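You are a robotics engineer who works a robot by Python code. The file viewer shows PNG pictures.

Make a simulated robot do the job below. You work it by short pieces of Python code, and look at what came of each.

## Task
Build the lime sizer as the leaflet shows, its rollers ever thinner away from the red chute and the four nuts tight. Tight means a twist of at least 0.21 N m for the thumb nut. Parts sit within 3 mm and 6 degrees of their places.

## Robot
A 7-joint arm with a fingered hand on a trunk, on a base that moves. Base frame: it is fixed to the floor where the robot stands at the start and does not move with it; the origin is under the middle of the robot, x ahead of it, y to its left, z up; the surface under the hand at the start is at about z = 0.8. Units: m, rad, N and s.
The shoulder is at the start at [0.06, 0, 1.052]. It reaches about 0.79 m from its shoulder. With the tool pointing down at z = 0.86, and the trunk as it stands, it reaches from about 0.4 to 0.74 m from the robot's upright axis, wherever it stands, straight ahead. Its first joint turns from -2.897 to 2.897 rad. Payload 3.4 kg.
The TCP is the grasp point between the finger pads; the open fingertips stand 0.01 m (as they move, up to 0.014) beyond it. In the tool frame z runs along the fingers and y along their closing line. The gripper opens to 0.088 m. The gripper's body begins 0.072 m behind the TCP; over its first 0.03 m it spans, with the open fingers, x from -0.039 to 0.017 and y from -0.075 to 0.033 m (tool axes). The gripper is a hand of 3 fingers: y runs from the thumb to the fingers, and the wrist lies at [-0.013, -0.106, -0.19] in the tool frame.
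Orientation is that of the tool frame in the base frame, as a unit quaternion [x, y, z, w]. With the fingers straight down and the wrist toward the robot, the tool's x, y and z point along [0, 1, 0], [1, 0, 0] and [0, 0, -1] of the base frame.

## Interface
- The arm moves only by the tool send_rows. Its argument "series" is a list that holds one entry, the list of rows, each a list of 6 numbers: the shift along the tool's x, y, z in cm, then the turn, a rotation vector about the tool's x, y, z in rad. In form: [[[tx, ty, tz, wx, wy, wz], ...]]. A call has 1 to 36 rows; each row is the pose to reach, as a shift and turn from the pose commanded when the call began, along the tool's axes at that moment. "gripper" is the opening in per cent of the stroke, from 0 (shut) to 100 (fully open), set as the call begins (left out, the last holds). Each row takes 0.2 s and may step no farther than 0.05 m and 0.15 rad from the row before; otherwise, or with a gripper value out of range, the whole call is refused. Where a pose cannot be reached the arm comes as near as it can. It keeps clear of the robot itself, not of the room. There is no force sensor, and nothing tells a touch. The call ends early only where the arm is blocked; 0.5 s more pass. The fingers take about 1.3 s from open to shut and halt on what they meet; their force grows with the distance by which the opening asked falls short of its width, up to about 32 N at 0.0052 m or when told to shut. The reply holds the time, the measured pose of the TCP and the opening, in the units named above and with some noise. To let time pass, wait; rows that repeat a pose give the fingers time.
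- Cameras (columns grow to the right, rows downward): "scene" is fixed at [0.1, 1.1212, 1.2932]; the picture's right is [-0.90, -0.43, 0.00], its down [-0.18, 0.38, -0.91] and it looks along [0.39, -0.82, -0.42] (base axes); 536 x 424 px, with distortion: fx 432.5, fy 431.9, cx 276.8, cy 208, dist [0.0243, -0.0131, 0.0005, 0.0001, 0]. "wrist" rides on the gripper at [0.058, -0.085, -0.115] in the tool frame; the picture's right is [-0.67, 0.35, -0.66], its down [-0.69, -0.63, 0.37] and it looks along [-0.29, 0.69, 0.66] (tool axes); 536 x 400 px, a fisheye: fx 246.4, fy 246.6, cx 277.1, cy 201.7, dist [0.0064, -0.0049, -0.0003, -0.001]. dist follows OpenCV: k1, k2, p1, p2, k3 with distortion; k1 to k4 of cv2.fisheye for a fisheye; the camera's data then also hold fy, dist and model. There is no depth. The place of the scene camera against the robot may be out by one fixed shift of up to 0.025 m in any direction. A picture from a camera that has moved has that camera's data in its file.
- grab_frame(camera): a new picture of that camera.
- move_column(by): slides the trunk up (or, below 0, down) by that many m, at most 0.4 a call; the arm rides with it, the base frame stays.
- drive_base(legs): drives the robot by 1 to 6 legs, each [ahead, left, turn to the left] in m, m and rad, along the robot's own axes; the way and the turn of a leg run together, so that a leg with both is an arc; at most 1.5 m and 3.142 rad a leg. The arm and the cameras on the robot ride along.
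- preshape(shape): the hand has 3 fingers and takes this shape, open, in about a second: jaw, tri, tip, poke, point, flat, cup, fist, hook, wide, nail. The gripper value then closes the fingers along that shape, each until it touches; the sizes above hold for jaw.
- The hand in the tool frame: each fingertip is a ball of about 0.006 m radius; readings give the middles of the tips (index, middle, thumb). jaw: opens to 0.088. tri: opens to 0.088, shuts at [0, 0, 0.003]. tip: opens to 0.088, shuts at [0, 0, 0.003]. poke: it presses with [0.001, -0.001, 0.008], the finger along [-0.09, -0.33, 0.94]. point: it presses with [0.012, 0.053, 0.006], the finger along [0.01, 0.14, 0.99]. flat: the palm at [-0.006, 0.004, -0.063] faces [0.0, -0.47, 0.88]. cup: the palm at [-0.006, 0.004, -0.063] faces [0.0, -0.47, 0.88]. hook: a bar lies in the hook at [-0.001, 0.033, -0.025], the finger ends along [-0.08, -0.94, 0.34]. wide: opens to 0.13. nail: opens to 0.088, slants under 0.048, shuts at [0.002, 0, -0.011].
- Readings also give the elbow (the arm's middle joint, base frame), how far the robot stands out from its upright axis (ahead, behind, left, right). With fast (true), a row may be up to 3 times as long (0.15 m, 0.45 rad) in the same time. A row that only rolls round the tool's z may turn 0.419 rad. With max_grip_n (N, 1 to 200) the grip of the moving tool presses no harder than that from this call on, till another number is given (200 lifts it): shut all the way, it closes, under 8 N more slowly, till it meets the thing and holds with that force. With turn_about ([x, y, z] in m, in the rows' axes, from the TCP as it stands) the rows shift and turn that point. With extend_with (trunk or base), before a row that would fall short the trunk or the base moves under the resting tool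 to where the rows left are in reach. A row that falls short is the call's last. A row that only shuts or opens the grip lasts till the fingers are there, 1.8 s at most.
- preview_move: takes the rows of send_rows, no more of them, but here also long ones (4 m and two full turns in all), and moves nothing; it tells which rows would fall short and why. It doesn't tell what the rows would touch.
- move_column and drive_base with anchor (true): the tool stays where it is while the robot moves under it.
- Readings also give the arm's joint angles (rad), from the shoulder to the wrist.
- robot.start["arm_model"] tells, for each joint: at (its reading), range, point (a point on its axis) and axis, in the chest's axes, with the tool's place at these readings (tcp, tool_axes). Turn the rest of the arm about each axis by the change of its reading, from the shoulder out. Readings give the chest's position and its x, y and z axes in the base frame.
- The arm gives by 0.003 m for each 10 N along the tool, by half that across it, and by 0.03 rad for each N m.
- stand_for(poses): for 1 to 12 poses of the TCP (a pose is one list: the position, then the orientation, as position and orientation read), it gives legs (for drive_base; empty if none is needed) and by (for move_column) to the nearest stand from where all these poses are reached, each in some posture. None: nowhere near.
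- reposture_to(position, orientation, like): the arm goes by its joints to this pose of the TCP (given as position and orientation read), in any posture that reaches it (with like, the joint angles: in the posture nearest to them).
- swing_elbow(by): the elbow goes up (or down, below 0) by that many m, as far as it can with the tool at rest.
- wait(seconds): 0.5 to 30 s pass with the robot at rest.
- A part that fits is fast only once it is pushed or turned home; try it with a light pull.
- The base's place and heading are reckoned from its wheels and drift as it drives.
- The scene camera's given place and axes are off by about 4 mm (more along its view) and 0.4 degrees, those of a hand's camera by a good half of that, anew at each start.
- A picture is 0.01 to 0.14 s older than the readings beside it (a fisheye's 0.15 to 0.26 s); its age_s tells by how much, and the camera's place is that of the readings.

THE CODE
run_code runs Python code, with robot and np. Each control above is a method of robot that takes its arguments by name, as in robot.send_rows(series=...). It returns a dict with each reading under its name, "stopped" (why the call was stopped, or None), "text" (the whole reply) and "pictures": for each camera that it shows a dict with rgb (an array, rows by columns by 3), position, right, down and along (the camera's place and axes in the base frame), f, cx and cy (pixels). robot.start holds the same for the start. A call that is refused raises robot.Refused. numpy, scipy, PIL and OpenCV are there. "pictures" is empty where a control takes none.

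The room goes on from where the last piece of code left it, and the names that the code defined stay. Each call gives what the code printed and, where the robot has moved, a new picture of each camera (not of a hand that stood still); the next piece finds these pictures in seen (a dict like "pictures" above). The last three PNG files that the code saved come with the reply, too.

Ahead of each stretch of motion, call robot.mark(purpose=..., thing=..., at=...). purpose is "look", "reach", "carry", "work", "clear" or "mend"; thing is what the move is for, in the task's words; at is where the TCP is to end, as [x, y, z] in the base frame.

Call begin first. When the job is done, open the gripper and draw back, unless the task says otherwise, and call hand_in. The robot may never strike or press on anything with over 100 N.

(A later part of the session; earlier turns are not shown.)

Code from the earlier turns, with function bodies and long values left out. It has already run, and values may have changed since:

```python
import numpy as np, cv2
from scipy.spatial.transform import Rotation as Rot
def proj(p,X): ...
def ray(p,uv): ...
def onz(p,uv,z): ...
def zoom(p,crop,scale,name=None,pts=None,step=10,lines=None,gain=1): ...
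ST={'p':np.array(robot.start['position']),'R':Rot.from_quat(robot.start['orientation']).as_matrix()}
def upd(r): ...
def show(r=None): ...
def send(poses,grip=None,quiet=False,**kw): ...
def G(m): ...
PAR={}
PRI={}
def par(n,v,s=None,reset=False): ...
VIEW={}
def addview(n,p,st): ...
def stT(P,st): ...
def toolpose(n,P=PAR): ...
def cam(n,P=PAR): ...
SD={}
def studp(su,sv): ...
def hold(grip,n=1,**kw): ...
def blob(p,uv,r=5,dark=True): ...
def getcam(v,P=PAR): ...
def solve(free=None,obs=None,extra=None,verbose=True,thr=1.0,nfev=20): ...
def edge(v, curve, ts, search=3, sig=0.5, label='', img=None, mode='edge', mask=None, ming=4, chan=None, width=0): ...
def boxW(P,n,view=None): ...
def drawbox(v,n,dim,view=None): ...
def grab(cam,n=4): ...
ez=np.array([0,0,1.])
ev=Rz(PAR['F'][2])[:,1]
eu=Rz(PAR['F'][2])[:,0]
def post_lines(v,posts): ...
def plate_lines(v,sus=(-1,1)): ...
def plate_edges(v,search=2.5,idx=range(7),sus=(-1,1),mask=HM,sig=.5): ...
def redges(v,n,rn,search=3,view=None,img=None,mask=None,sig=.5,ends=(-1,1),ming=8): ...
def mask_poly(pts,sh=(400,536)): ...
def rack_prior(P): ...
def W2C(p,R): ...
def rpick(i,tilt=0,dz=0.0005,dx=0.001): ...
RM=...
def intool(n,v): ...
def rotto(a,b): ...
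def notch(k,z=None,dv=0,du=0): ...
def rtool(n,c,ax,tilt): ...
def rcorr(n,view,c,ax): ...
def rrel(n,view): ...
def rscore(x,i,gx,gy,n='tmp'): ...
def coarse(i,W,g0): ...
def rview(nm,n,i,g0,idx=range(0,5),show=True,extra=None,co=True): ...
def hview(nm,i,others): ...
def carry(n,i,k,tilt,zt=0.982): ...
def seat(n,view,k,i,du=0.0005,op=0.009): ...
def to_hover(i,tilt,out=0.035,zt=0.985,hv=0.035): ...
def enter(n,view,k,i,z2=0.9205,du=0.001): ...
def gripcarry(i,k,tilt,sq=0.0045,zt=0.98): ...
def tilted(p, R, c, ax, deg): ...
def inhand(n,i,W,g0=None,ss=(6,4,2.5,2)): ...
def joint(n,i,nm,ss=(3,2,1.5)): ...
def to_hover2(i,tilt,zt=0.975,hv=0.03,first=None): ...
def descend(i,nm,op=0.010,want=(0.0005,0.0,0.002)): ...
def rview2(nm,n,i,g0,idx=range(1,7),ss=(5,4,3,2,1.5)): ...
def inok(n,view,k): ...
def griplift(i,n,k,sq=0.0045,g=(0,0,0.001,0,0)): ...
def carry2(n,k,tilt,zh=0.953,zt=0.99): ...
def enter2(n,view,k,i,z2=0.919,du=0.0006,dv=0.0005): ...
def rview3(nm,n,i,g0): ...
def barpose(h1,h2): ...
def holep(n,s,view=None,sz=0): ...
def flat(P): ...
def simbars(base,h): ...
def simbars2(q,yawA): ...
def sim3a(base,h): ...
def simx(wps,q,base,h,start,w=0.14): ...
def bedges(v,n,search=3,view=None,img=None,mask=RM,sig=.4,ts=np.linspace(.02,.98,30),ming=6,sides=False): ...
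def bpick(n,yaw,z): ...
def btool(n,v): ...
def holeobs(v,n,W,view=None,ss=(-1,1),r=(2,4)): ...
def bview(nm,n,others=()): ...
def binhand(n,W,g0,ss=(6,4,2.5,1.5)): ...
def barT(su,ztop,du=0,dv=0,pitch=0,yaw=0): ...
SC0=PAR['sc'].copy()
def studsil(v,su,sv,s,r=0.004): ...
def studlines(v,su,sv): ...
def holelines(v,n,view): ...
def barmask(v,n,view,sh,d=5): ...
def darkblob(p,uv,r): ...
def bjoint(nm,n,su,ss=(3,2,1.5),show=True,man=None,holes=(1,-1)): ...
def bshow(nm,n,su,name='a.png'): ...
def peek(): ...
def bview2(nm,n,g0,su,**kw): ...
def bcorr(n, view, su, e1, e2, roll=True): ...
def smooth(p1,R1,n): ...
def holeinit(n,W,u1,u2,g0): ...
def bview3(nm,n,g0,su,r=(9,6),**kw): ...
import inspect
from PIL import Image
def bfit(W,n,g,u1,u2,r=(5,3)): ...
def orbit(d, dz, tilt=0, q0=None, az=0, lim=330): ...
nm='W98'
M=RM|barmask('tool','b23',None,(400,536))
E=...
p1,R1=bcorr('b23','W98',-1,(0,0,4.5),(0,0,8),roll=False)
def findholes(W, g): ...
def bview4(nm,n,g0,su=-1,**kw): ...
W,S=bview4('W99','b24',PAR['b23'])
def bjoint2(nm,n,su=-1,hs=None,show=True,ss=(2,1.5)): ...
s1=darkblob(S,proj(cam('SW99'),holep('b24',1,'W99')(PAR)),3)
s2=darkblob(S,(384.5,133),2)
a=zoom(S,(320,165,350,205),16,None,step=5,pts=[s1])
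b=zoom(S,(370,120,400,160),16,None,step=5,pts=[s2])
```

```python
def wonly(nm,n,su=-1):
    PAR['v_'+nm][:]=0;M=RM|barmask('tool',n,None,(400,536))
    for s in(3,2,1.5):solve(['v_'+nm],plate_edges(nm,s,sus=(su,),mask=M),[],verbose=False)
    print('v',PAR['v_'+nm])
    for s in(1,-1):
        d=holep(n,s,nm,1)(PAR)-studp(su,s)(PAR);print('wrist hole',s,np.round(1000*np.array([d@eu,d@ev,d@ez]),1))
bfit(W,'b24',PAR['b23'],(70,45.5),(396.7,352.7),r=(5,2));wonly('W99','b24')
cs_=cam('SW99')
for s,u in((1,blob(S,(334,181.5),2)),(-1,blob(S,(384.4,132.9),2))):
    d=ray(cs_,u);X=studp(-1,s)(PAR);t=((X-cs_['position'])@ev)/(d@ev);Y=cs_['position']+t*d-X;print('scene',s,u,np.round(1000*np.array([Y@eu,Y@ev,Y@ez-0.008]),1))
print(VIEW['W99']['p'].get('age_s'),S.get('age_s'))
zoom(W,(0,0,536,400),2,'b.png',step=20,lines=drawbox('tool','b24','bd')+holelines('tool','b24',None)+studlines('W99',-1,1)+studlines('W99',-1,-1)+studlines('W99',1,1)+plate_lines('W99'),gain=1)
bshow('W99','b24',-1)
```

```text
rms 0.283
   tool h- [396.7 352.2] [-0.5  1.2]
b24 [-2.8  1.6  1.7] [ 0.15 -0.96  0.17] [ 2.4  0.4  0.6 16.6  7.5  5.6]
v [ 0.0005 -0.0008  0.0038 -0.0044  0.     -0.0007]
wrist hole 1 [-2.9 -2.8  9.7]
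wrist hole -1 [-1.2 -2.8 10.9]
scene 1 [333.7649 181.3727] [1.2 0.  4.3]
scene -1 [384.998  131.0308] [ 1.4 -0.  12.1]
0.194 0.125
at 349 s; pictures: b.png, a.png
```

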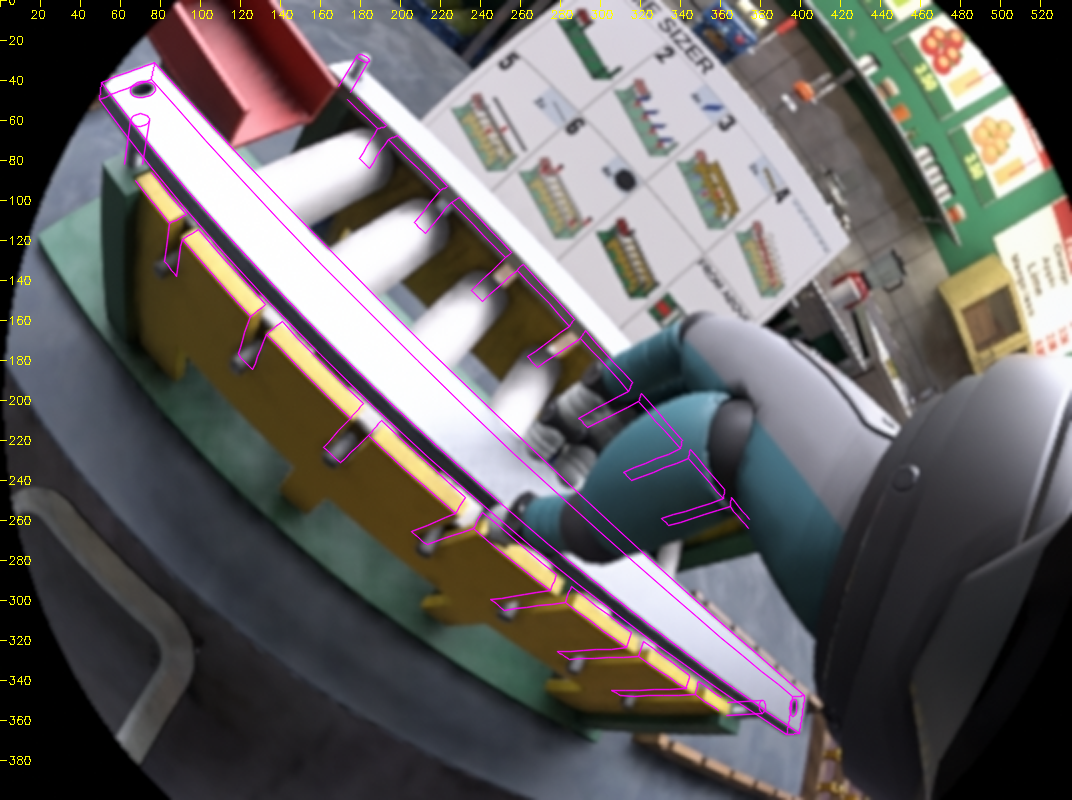

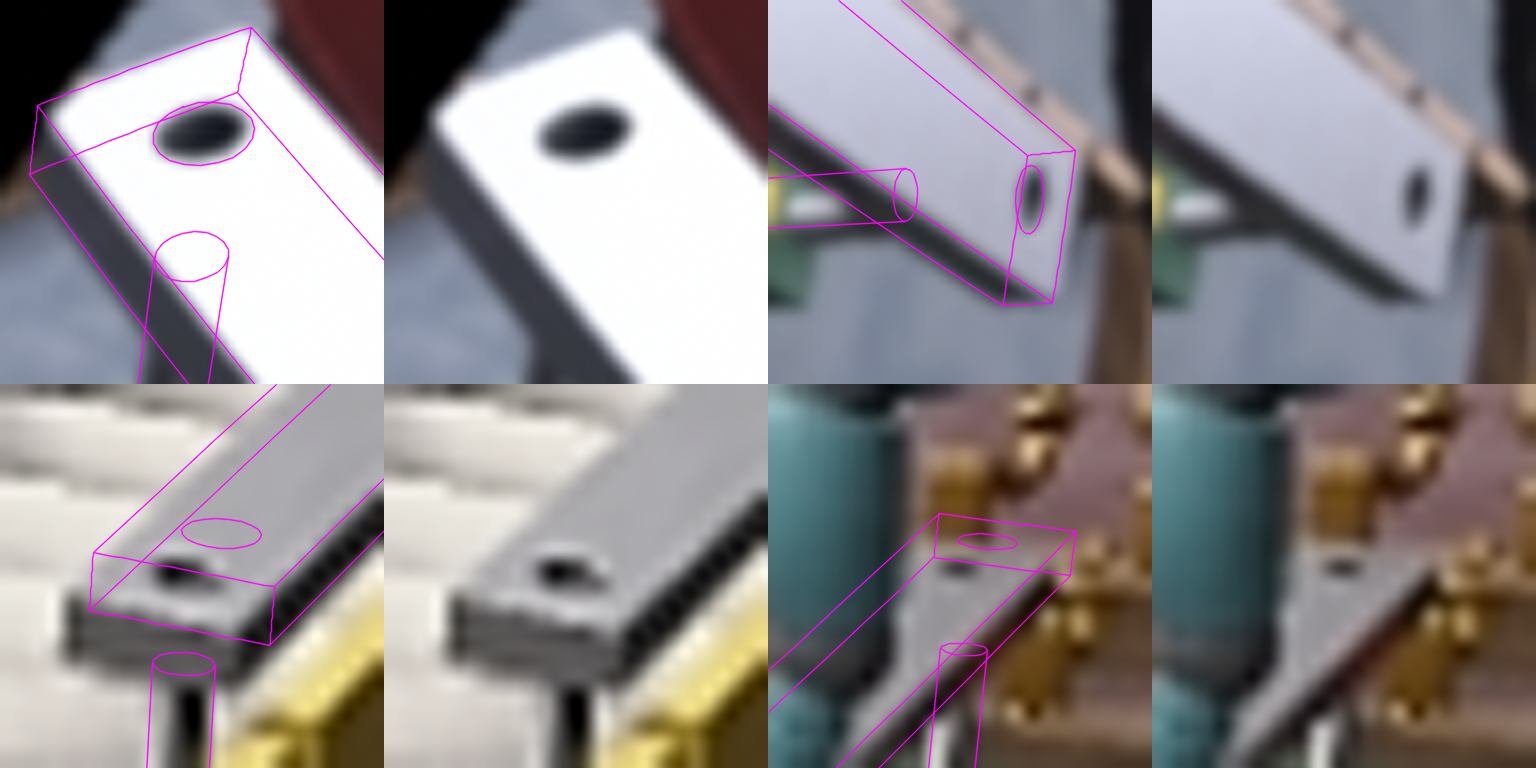

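```python
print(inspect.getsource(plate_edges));
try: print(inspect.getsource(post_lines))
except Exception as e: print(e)
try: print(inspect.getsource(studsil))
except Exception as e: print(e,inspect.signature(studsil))
PAR['v_W99'][:]=0;PRI['v_W99']=(np.zeros(6),np.array([.001]*3+[.002]*3))
bjoint2('W99','b24',hs=((334.0,181.4),(384.5,132.9)))
zoom(W,(0,0,536,400),2,'b.png',step=20,lines=studlines('W99',-1,1)+studlines('W99',-1,-1)+studlines('W99',1,1)+plate_lines('W99')+post_lines('W99'),gain=1)
```

```text
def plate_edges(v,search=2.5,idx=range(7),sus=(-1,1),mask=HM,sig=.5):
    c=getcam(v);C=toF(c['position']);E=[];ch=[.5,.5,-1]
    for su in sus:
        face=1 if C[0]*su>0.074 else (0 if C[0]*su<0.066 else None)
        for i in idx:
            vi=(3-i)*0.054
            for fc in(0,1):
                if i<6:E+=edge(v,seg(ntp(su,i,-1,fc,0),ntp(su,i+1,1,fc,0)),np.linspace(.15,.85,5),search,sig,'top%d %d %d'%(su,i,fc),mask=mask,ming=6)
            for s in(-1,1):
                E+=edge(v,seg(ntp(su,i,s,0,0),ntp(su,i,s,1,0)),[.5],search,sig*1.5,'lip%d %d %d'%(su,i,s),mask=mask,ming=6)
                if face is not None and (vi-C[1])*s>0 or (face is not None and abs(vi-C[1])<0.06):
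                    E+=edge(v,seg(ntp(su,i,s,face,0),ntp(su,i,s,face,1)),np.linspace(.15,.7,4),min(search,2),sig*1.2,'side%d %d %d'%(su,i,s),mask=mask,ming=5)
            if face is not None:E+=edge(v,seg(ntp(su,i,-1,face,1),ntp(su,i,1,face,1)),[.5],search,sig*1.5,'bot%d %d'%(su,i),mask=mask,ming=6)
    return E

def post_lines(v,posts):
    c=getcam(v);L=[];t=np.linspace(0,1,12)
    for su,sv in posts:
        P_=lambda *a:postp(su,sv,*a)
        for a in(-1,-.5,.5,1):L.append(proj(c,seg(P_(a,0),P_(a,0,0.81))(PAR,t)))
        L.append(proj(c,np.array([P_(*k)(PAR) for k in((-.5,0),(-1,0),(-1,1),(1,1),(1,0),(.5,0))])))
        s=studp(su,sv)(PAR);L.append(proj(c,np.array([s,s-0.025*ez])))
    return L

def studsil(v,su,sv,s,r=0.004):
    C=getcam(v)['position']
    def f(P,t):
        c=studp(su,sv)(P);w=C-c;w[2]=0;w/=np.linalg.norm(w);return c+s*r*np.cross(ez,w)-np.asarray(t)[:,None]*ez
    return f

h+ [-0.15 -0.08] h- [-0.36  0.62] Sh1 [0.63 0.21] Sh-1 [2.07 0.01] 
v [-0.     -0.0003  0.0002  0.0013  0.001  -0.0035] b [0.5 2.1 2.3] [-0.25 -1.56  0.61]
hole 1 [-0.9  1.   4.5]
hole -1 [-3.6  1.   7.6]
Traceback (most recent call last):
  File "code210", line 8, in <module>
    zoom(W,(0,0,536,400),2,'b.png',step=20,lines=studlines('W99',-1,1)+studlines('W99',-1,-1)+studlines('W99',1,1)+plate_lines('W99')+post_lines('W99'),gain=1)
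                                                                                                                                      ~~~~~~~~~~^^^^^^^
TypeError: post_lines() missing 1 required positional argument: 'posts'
at 349 s; pictures: a.png
```

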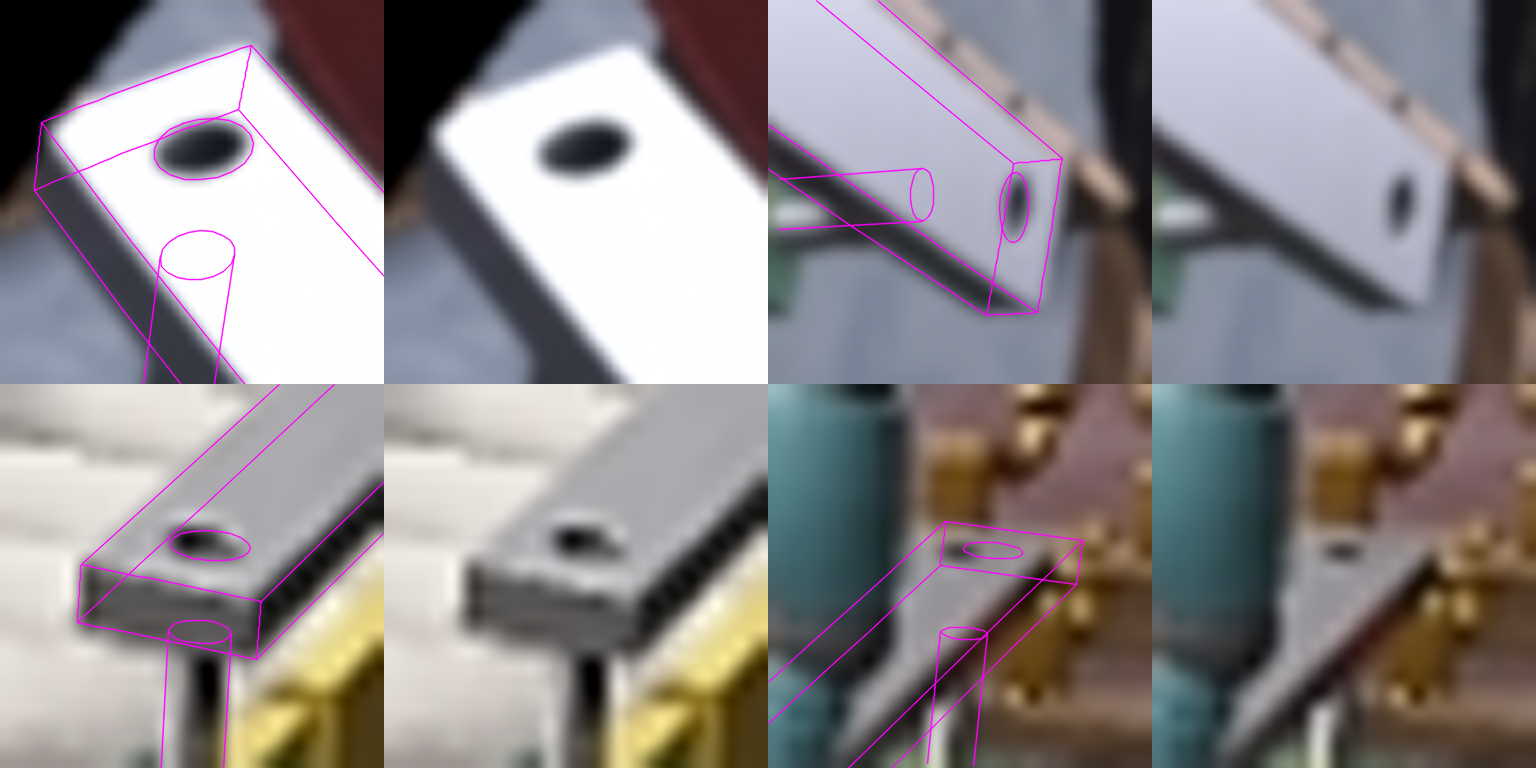

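```python
def quick(g='b24'):
    W=grab('wrist',4);S=grab('scene',8);s,U,x=findholes(W,PAR[g])
    print('wrist',np.round(blob(W,U[0],5),2),np.round(blob(W,U[1],3),2),'yaw',np.round(np.degrees(x[5]),2))
    return W,S
print('before',np.round(blob(W,(70,45.5),5),2),np.round(blob(W,(396.7,352.7),3),2))
r=robot.wait(seconds=0.5);upd(r);show();print(r['fingertips'])
W2,S2=quick()
ims=[np.hstack([zoom(X,(320,165,350,200),14,None,step=5),zoom(X,(370,120,400,155),14,None,step=5)]) for X in (S,S2)]
Image.fromarray(np.vstack(ims)).save('a.png')
```

```text
before [71.11 44.14] [396.68 352.82]
t 349.2 stopped None pos [0.334, 0.1222, 0.9682] cmd [0.3346 0.1221 0.9669] dp mm [-0.6  0.1  1.3] drot deg [-0.03  0.02 -0.03] gap 0.0105 
 q [-0.225, 0.133, -1.208, 2.332, 1.178, 0.724, -1.857] base [0.0071, 0.3523, -0.032] chest [0.0052, 0.3501, 1.0983]
[[0.0062, 0.0148, 0.0034], [-0.0086, 0.0157, 0.0022], [0.0016, -0.0143, 0.0042]]
wrist [71.09 43.9 ] [396.46 352.78] yaw 0.25
at 349 s; pictures: scene, wrist, a.png
```

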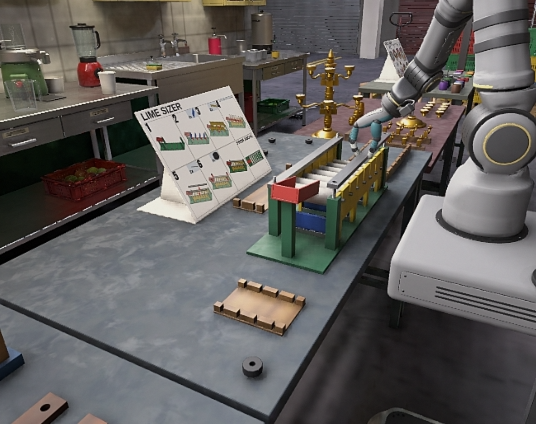

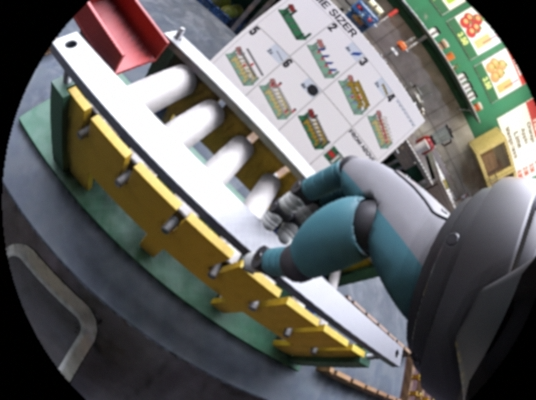

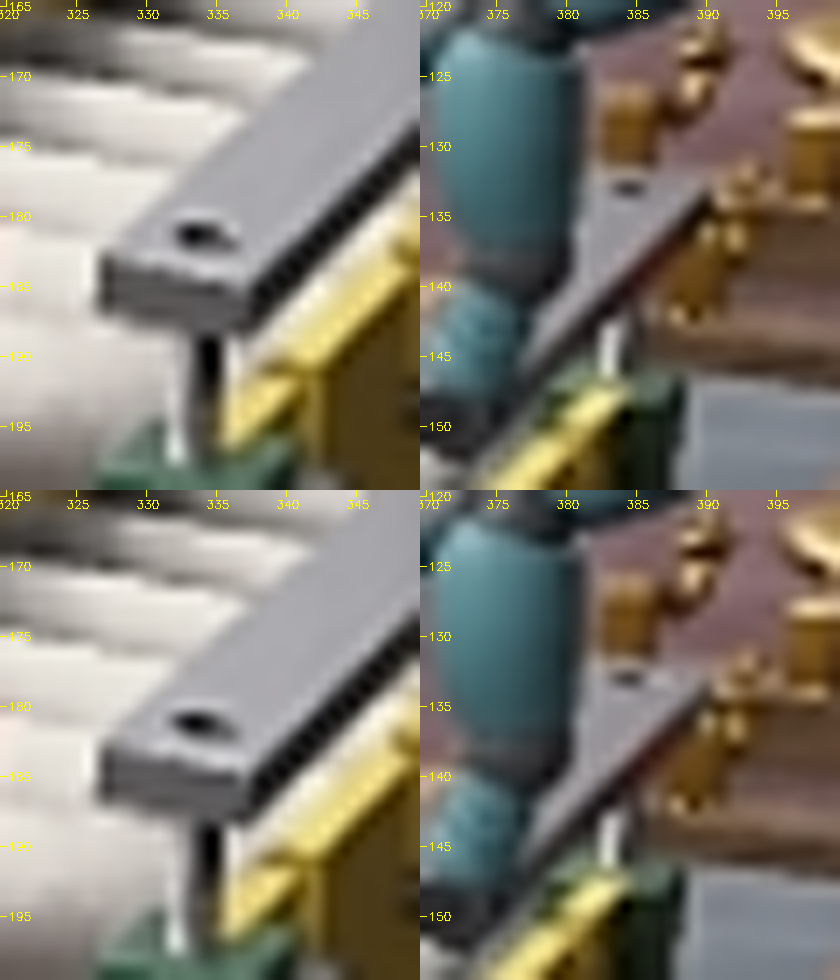

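```python
R_,o=stT(PAR,5)
p0=ST['p'].copy();p1=p0+R_.T@(-0.0012*ev+0.0003*eu-0.0072*ez);R1=ST['R']
robot.mark(purpose='carry',thing='bar',at=p1.tolist())
pa=p0+R_.T@(-0.0012*ev+0.0003*eu-0.0015*ez)
send([(pa,R1),((2*pa+p1)/3,R1),((pa+2*p1)/3,R1),(p1,R1),(p1,R1),(p1,R1)]);print(ST['r']['fingertips'])
W3,S3=quick()
ims=[np.hstack([zoom(X,(320,165,350,200),14,None,step=5),zoom(X,(370,120,400,155),14,None,step=5)]) for X in (S2,S3)]
Image.fromarray(np.vstack(ims)).save('a.png')
Image.fromarray(np.hstack([zoom(W3,(45,25,105,95),9,None),zoom(W3,(355,315,415,385),9,None)])).save('b.png')
```

```text
t 350.5 stopped None pos [0.3351, 0.1202, 0.9587] cmd [0.3348 0.1209 0.9597] dp mm [ 0.3 -0.7 -1. ] drot deg [-0.03  0.02 -0.03] gap 0.0105 
 q [-0.18, 0.195, -1.173, 2.33, 1.257, 0.756, -1.92] base [0.0071, 0.3523, -0.032] chest [0.0052, 0.3501, 1.0983]
[[0.0062, 0.0148, 0.0034], [-0.0086, 0.0157, 0.0022], [0.0016, -0.0143, 0.0042]]
wrist [71.32 42.94] [395.78 352.92] yaw 0.25
at 351 s; pictures: scene, wrist, a.png, b.png
```

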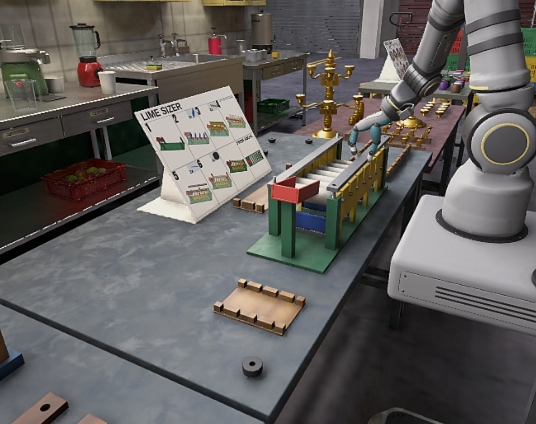

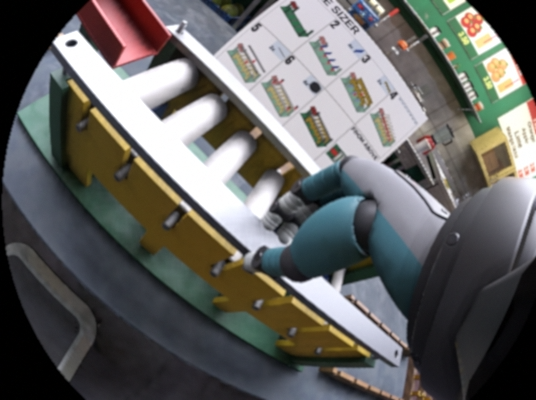

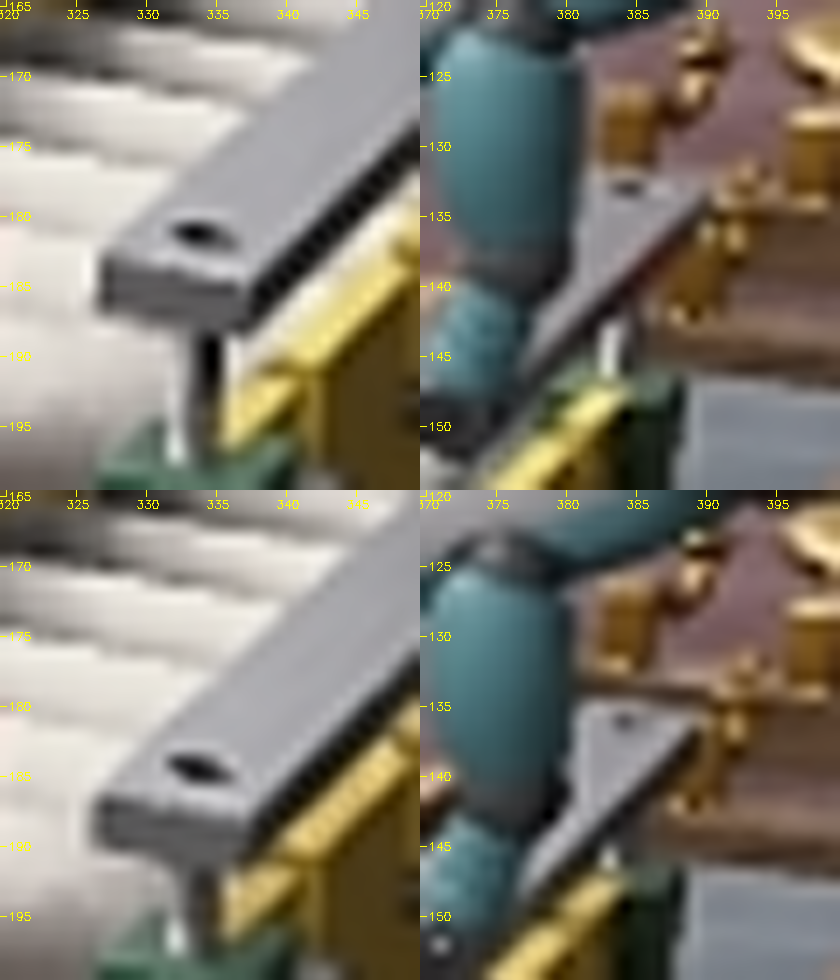

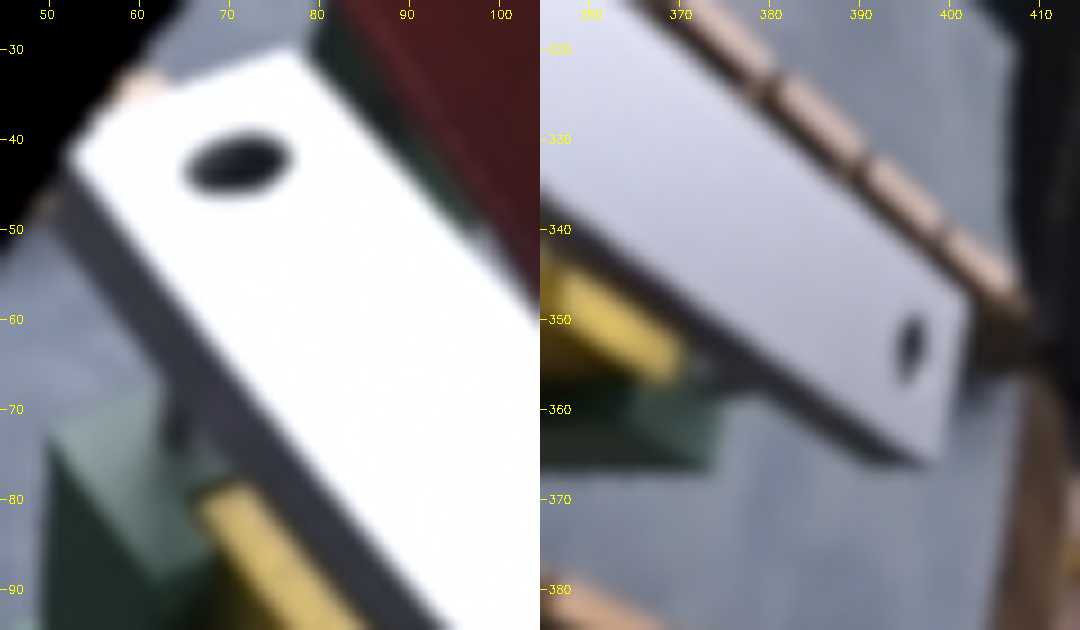

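```python
p0=ST['p'].copy();p1=p0+R_.T@(0.0004*ev-0.0065*ez)
robot.mark(purpose='carry',thing='bar',at=p1.tolist())
send([((2*p0+p1)/3,R1),((p0+2*p1)/3,R1),(p1,R1),(p1,R1)]);print(ST['r']['fingertips'])
W4,S4=quick()
ims=[np.hstack([zoom(X,(320,165,350,200),14,None,step=5),zoom(X,(370,120,400,155),14,None,step=5)]) for X in (S3,S4)]
Image.fromarray(np.vstack(ims)).save('a.png')
Image.fromarray(np.hstack([zoom(W4,(45,25,105,95),9,None),zoom(W4,(355,315,415,385),9,None)])).save('b.png')
```

```text
t 351.5 stopped None pos [0.334, 0.1214, 0.9537] cmd [0.3348 0.1213 0.9532] dp mm [-0.8  0.1  0.5] drot deg [-0.03  0.02 -0.03] gap 0.0105 
 q [-0.159, 0.22, -1.152, 2.339, 1.3, 0.764, -1.957] base [0.0071, 0.3523, -0.032] chest [0.0053, 0.3501, 1.0983]
[[0.0062, 0.0148, 0.0034], [-0.0086, 0.0157, 0.0022], [0.0016, -0.0143, 0.0042]]
wrist [54.27 51.44] [397.53 340.66] yaw -3.75
at 351 s; pictures: scene, wrist, a.png, b.png
```

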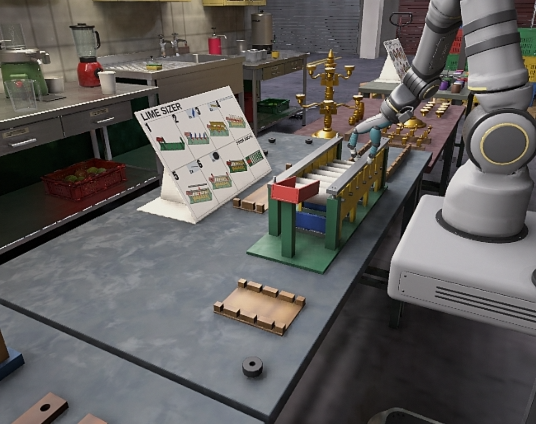

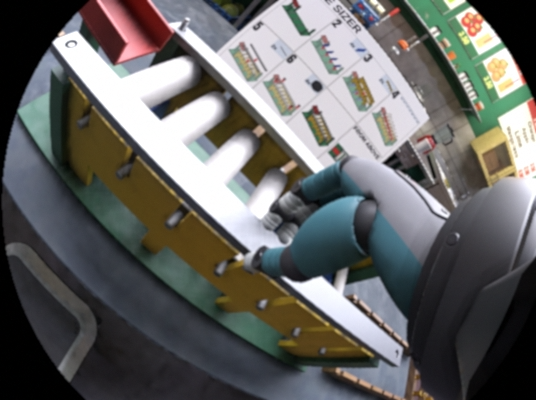

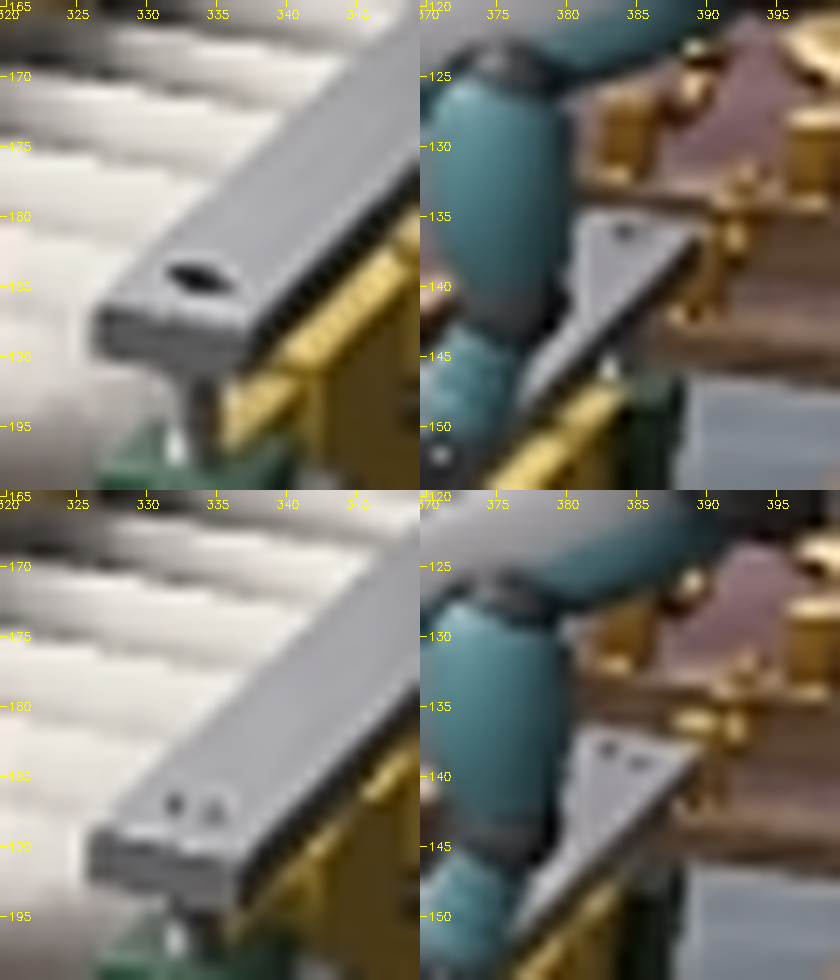

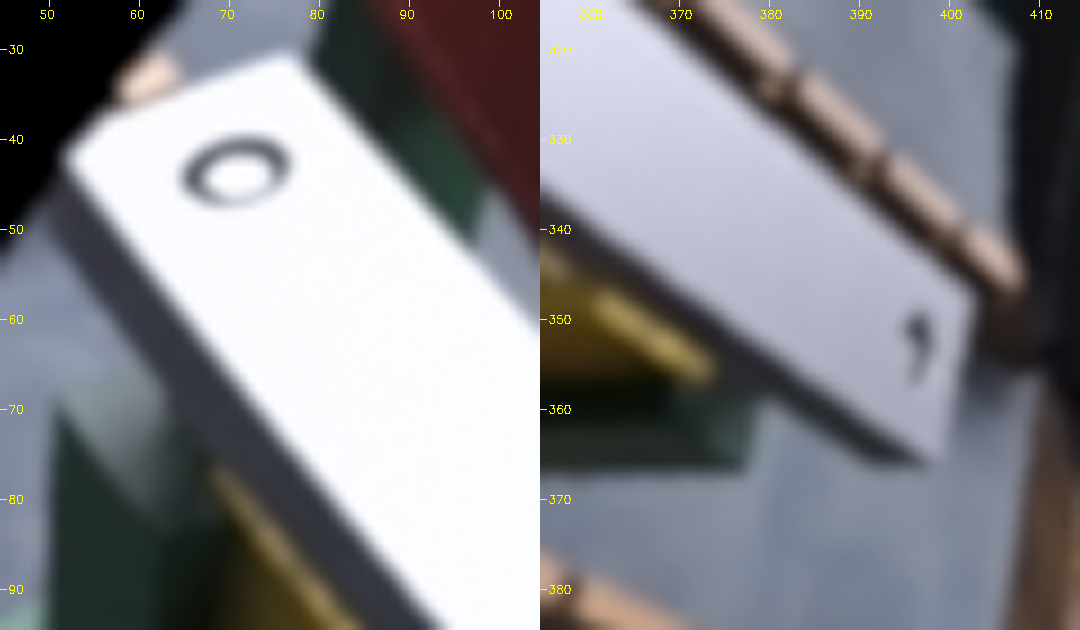

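```python
p0=ST['p'].copy();p1=p0+R_.T@(-0.0172*ez);R2=Rot.from_rotvec(R_.T@eu*0.0).as_matrix()@R1
robot.mark(purpose='carry',thing='bar',at=p1.tolist())
send(smooth(p1,R1,5));print(ST['r']['fingertips'])
robot.mark(purpose='clear',thing='bar',at=(p1+[0,0,0.05]).tolist())
hold(G(0.046),1);print(ST['r']['fingertips'])
W=grab('wrist',5);S=grab('scene',10)
zoom(S,(230,345,275,390),20,'a.png',step=5,gain=1.6)
zoom(S,(245,115,405,225),7,'b.png',step=0)
zoom(W,(190,0,430,190),5,'c.png',step=0)
```

```text
t 352.8 stopped None pos [0.3353, 0.1214, 0.9395] cmd [0.3348 0.1213 0.936 ] dp mm [0.5 0.1 3.5] drot deg [-0.03  0.02 -0.03] gap 0.0106 
 q [-0.098, 0.293, -1.096, 2.344, 1.4, 0.796, -2.04] base [0.0071, 0.3523, -0.032] chest [0.0049, 0.3505, 1.0985]
[[0.0062, 0.0148, 0.0034], [-0.0086, 0.0157, 0.0022], [0.0016, -0.0143, 0.0042]]
t 354.4 stopped None pos [0.3344, 0.122, 0.9355] cmd [0.3348 0.1213 0.936 ] dp mm [-0.4  0.7 -0.5] drot deg [-0.03  0.02 -0.03] gap 0.0465 
 q [-0.091, 0.302, -1.089, 2.347, 1.415, 0.798, -2.056] base [0.0071, 0.3523, -0.032] chest [0.0051, 0.3502, 1.0983]
[[0.0049, 0.029, 0.0026], [-0.0093, 0.0294, 0.0028], [-0.0003, -0.0298, 0.0022]]
at 354 s; pictures: scene, wrist, a.png, b.png, c.png
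```

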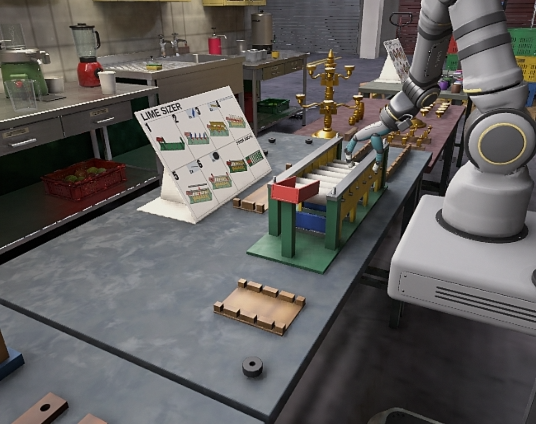

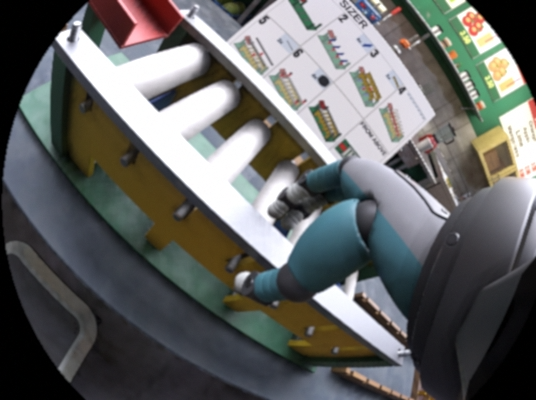

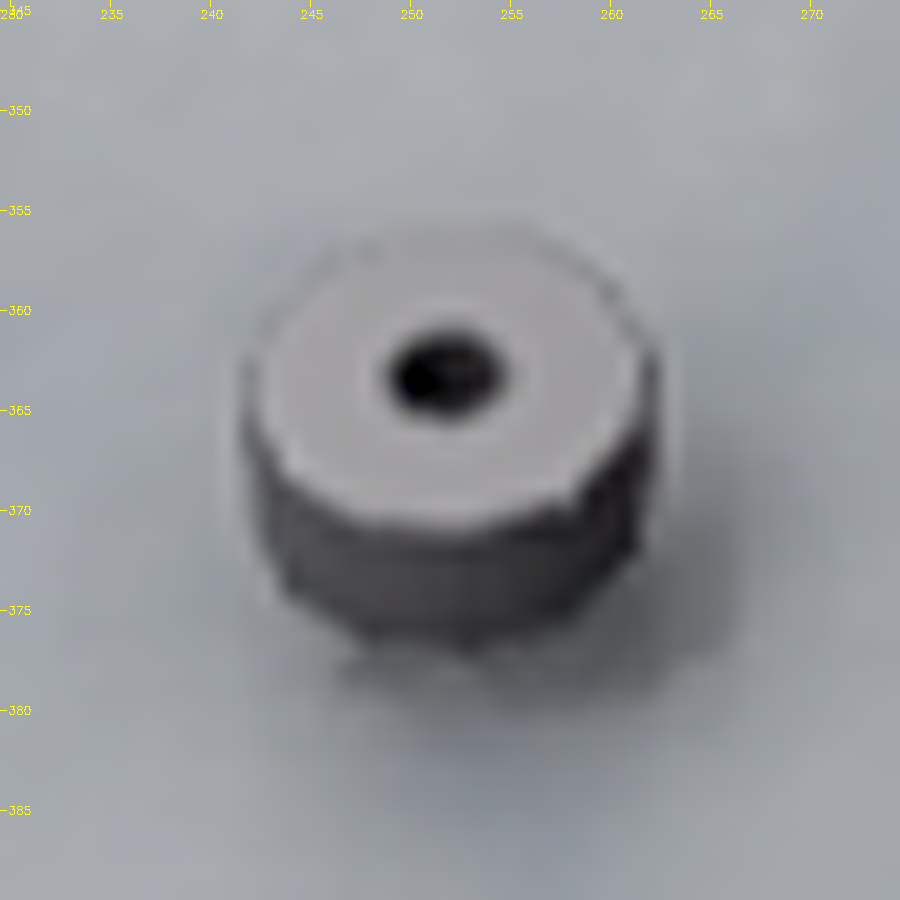

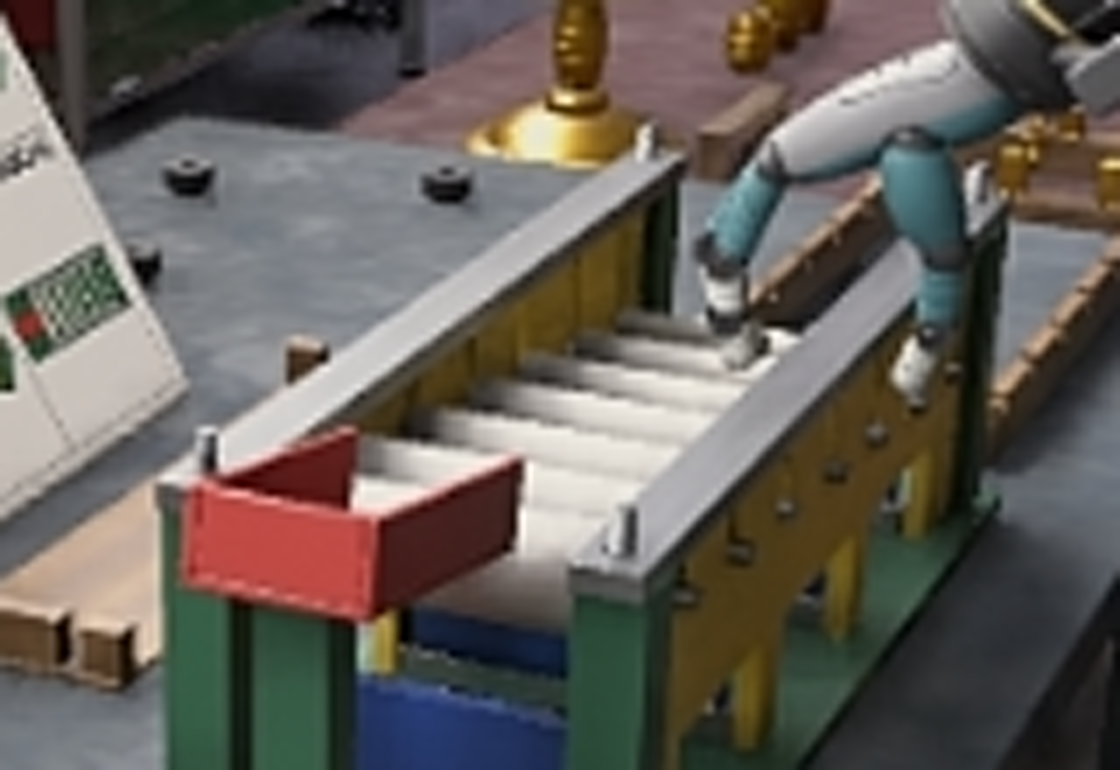

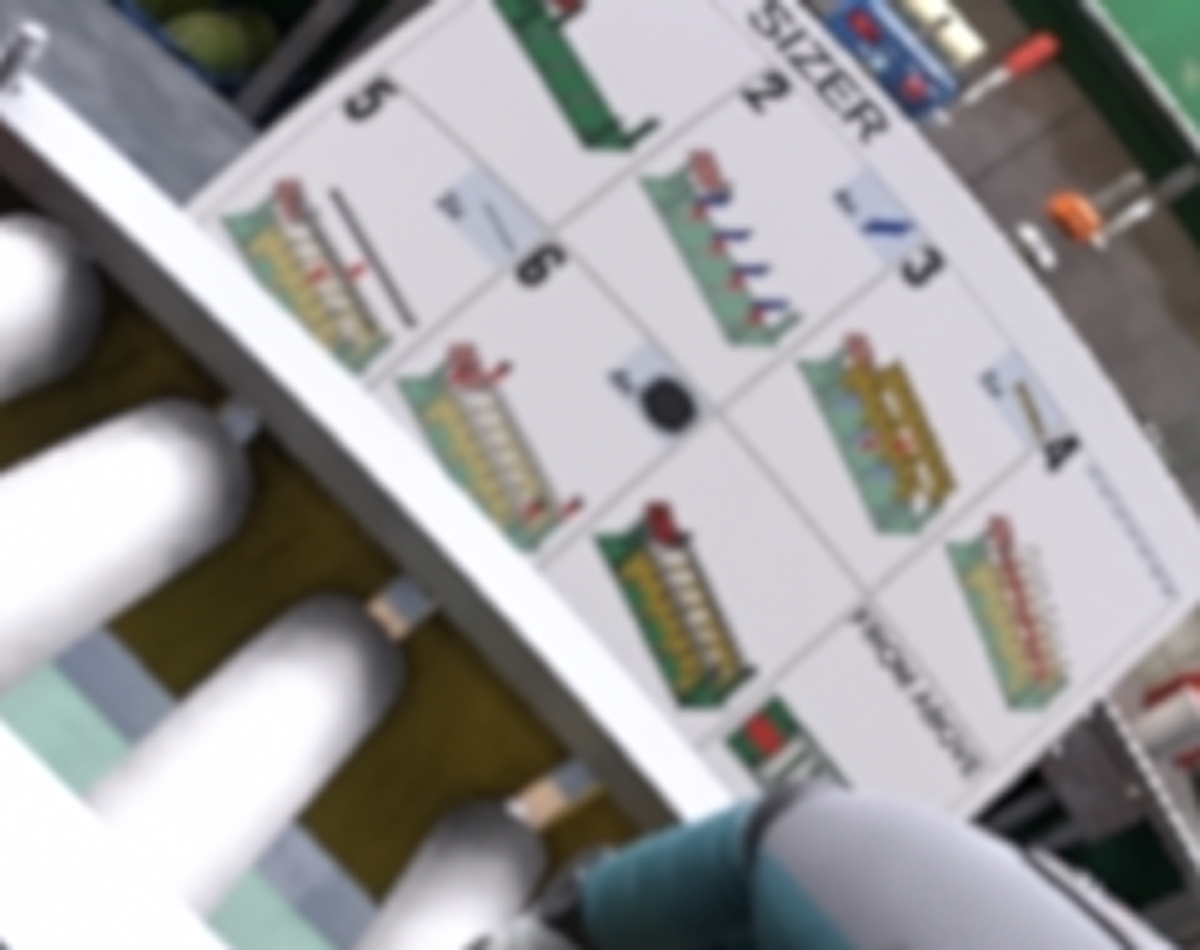

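```python
addview('W100',W,5);addview('SW100',S,5);PAR['sc']=SC0.copy();cs_=cam('SW100')
tt,Rtt=toolpose('W100')
def onplane(c,uv,p,n):
    d=ray(c,np.array(uv,float));return c['position']+d*((p-c['position'])@n)/(d@n)
L=[]
for y in np.arange(-0.05,0.061,0.01):L.append(proj(cs_,np.array([tt+Rtt@np.array([0.003,y,z]) for z in (-0.06,0.01)])))
for z in np.arange(-0.06,0.011,0.01):L.append(proj(cs_,np.array([tt+Rtt@np.array([0.003,y,z]) for y in (-0.05,0.06)])))
zoom(S,(335,120,395,180),16,'a.png',step=0,lines=L)
# nut model
def nutp(n,a,top,view=None,rr=None):
    def f(P,t=None):
        x=P[n];r=P['nd'][0] if rr is None else rr;aa=np.atleast_1d(a if t is None else t)
        return np.c_[x[0]+r*np.cos(aa),x[1]+r*np.sin(aa),np.full(len(aa),x[2]+(P['nd'][1] if top else 0))]
    return f
print(onz(cs_,np.array([251.8,363.3]),0.816),onz(cs_,np.array([251.8,363.3]),0.812))
print([k for k in PAR if not k.startswith('v_')])
```

```text
[0.334  0.7125 0.816 ] [0.3361 0.709  0.812 ]
['he', 'sc', 'st0', 'st1', 'F', 'slot', 'slotv', 'stud', 'plate', 'bA1', 'bA2', 'bB1', 'bB2', 'n1', 'd0', 'd1', 'd2', 'd3', 'div', 'dd', 'd0b', 'h1', 'sin', 'h2', 'h3', 'h4', 'h5', 'h6', 'h7', 'h8', 'h9', 'h10', 'h11', 'h12', 'h13', 'yd', 'y1', 'y2', 'g1', 'post', 'g2', 'g3', 'g4', 'g5', 'g6', 'gx', 'g7', 'g8', 'g9', 'g10', 'g11', 'yp', 'nt', 'nd', 'st2', 'rl', 'r0', 'rr0', 'r1', 'rr1', 'r2', 'rr2', 'r3', 'rr3', 'r4', 'rr4', 'r5', 'rr5', 'r6', 'rr6', 'k1', 'k2', 'k3', 'k4', 'k5', 'k6', 'k7', 'k8', 'k9', 'k10', 'k11', 'kn', 'k12', 'k13', 'k14', 'k15', 'k16', 'k17', 'k18', 'k19', 'k20', 'k21', 'k22', 'k23', 'k24', 'k25', 'bd', 'bA', 'bB', 'st3', 'b1', 'b2', 'b3', 'b4', 'b5', 'b6', 'b7', 'b8', 'b9', 'b10', 'b11', 'b12', 'b13', 'bx', 'st4', 'b14', 'b15', 'b16', 'b17', 'b18', 'b19', 'b20', 'b21', 'b22', 'st5',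 'b23', 'b24']
at 354 s; pictures: a.png
```

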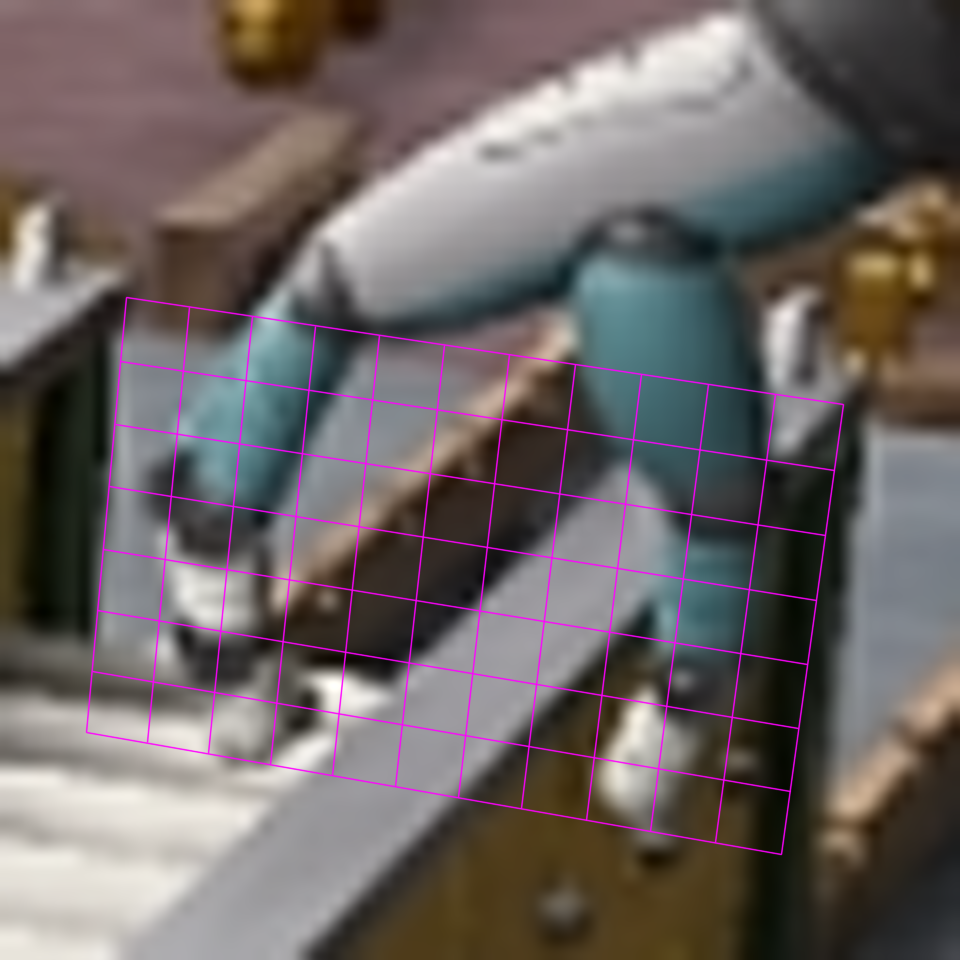

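```python
par('nu',[0.0165,0.014,0.005],[.003,.004,.002],reset=True)
def nutT(P,n,view=None):
    # pose of nut: origin = top centre; z axis along 'down' for in-hand, world nuts use rotvec pi about x
    return boxW(P,n,view)
def ncirc(n,sz,view=None,k=0):
    def f(P,t):
        o,R=boxW(P,n,view);a=np.asarray(t,float);r=P['nu'][k]
        return o+(R@np.c_[r*np.cos(a),r*np.sin(a),np.full(len(a),sz*P['nu'][1])].T).T
    return f
def ncen(n,view=None,sz=0):
    def f(P):
        o,R=boxW(P,n,view);return o+R@np.array([0,0,sz*P['nu'][1]])
    return f
def nside(v,n,s,view=None):
    C=getcam(v)['position']
    def f(P,t):
        o,R=boxW(P,n,view);c=R.T@(C-o);a=np.arctan2(c[1],c[0])+s*np.arccos(P['nu'][0]/np.hypot(c[0],c[1]));t=np.asarray(t,float)
        return o+(R@np.c_[np.full(len(t),P['nu'][0]*np.cos(a)),np.full(len(t),P['nu'][0]*np.sin(a)),t*P['nu'][1]].T).T
    return f
def nedges(v,n,search=2,view=None,img=None,mask=None,ming=5,hole=True,sig=.4,near=True):
    o,R=boxW(PAR,n,view);c=R.T@(getcam(v)['position']-o);a0=np.arctan2(c[1],c[0]);kw=dict(img=img,mask=mask,ming=ming)
    E=edge(v,ncirc(n,0,view),a0+np.linspace(1.6,4.68,14),search,sig,n+' far',**kw)
    if near:E+=edge(v,ncirc(n,0,view),a0+np.linspace(-1.3,1.3,12),search,sig,n+' near',**kw)
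    E+=edge(v,ncirc(n,1,view),a0+np.linspace(-1.35,1.35,12),search,sig*1.5,n+' bot',**kw)
    for s in(-1,1):E+=edge(v,nside(v,n,s,view),[.3,.5,.7],search,sig,n+' side%d'%s,**kw)
    if hole:E+=edge(v,ncirc(n,0,view,2),np.linspace(0,6.0,12),min(search,1.5),sig,n+' hole',**kw)
    return E
def nlines(v,n,view=None):
    c=getcam(v);a=np.linspace(0,2*np.pi,37);o,R=boxW(PAR,n,view);cc=R.T@(c['position']-o);a0=np.arctan2(cc[1],cc[0])
    return [proj(c,ncirc(n,0,view)(PAR,a)),proj(c,ncirc(n,0,view,2)(PAR,a)),proj(c,ncirc(n,1,view)(PAR,a0+np.linspace(-1.5,1.5,18)))]+[proj(c,nside(v,n,s,view)(PAR,[0,1])) for s in(-1,1)]
par('N1',[0.335,0.711,0.814,np.pi,0,0],[.01,.01,.01,1e-4,1e-4,1e-4],reset=True)
for s in(2.5,1.5,1.2):solve(['N1','nu'],nedges('SW100','N1',s),[lambda P:(P['N1'][2]-P['nu'][1]-0.800)/1e-4],verbose=s==1.2)
print(PAR['N1'],PAR['nu'],SD['nu'])
zoom(S,(230,345,275,390),20,'a.png',step=5,gain=1.6,lines=nlines('SW100','N1'))
print(PAR['n1'])
```

```text
rms 0.334
[ 0.3363  0.7088  0.8123  3.1416  0.     -0.    ] [0.0151 0.0123 0.0041] [0.0002 0.0008 0.0003]
[0.334  0.7123 0.8161]
at 354 s; pictures: a.png
```

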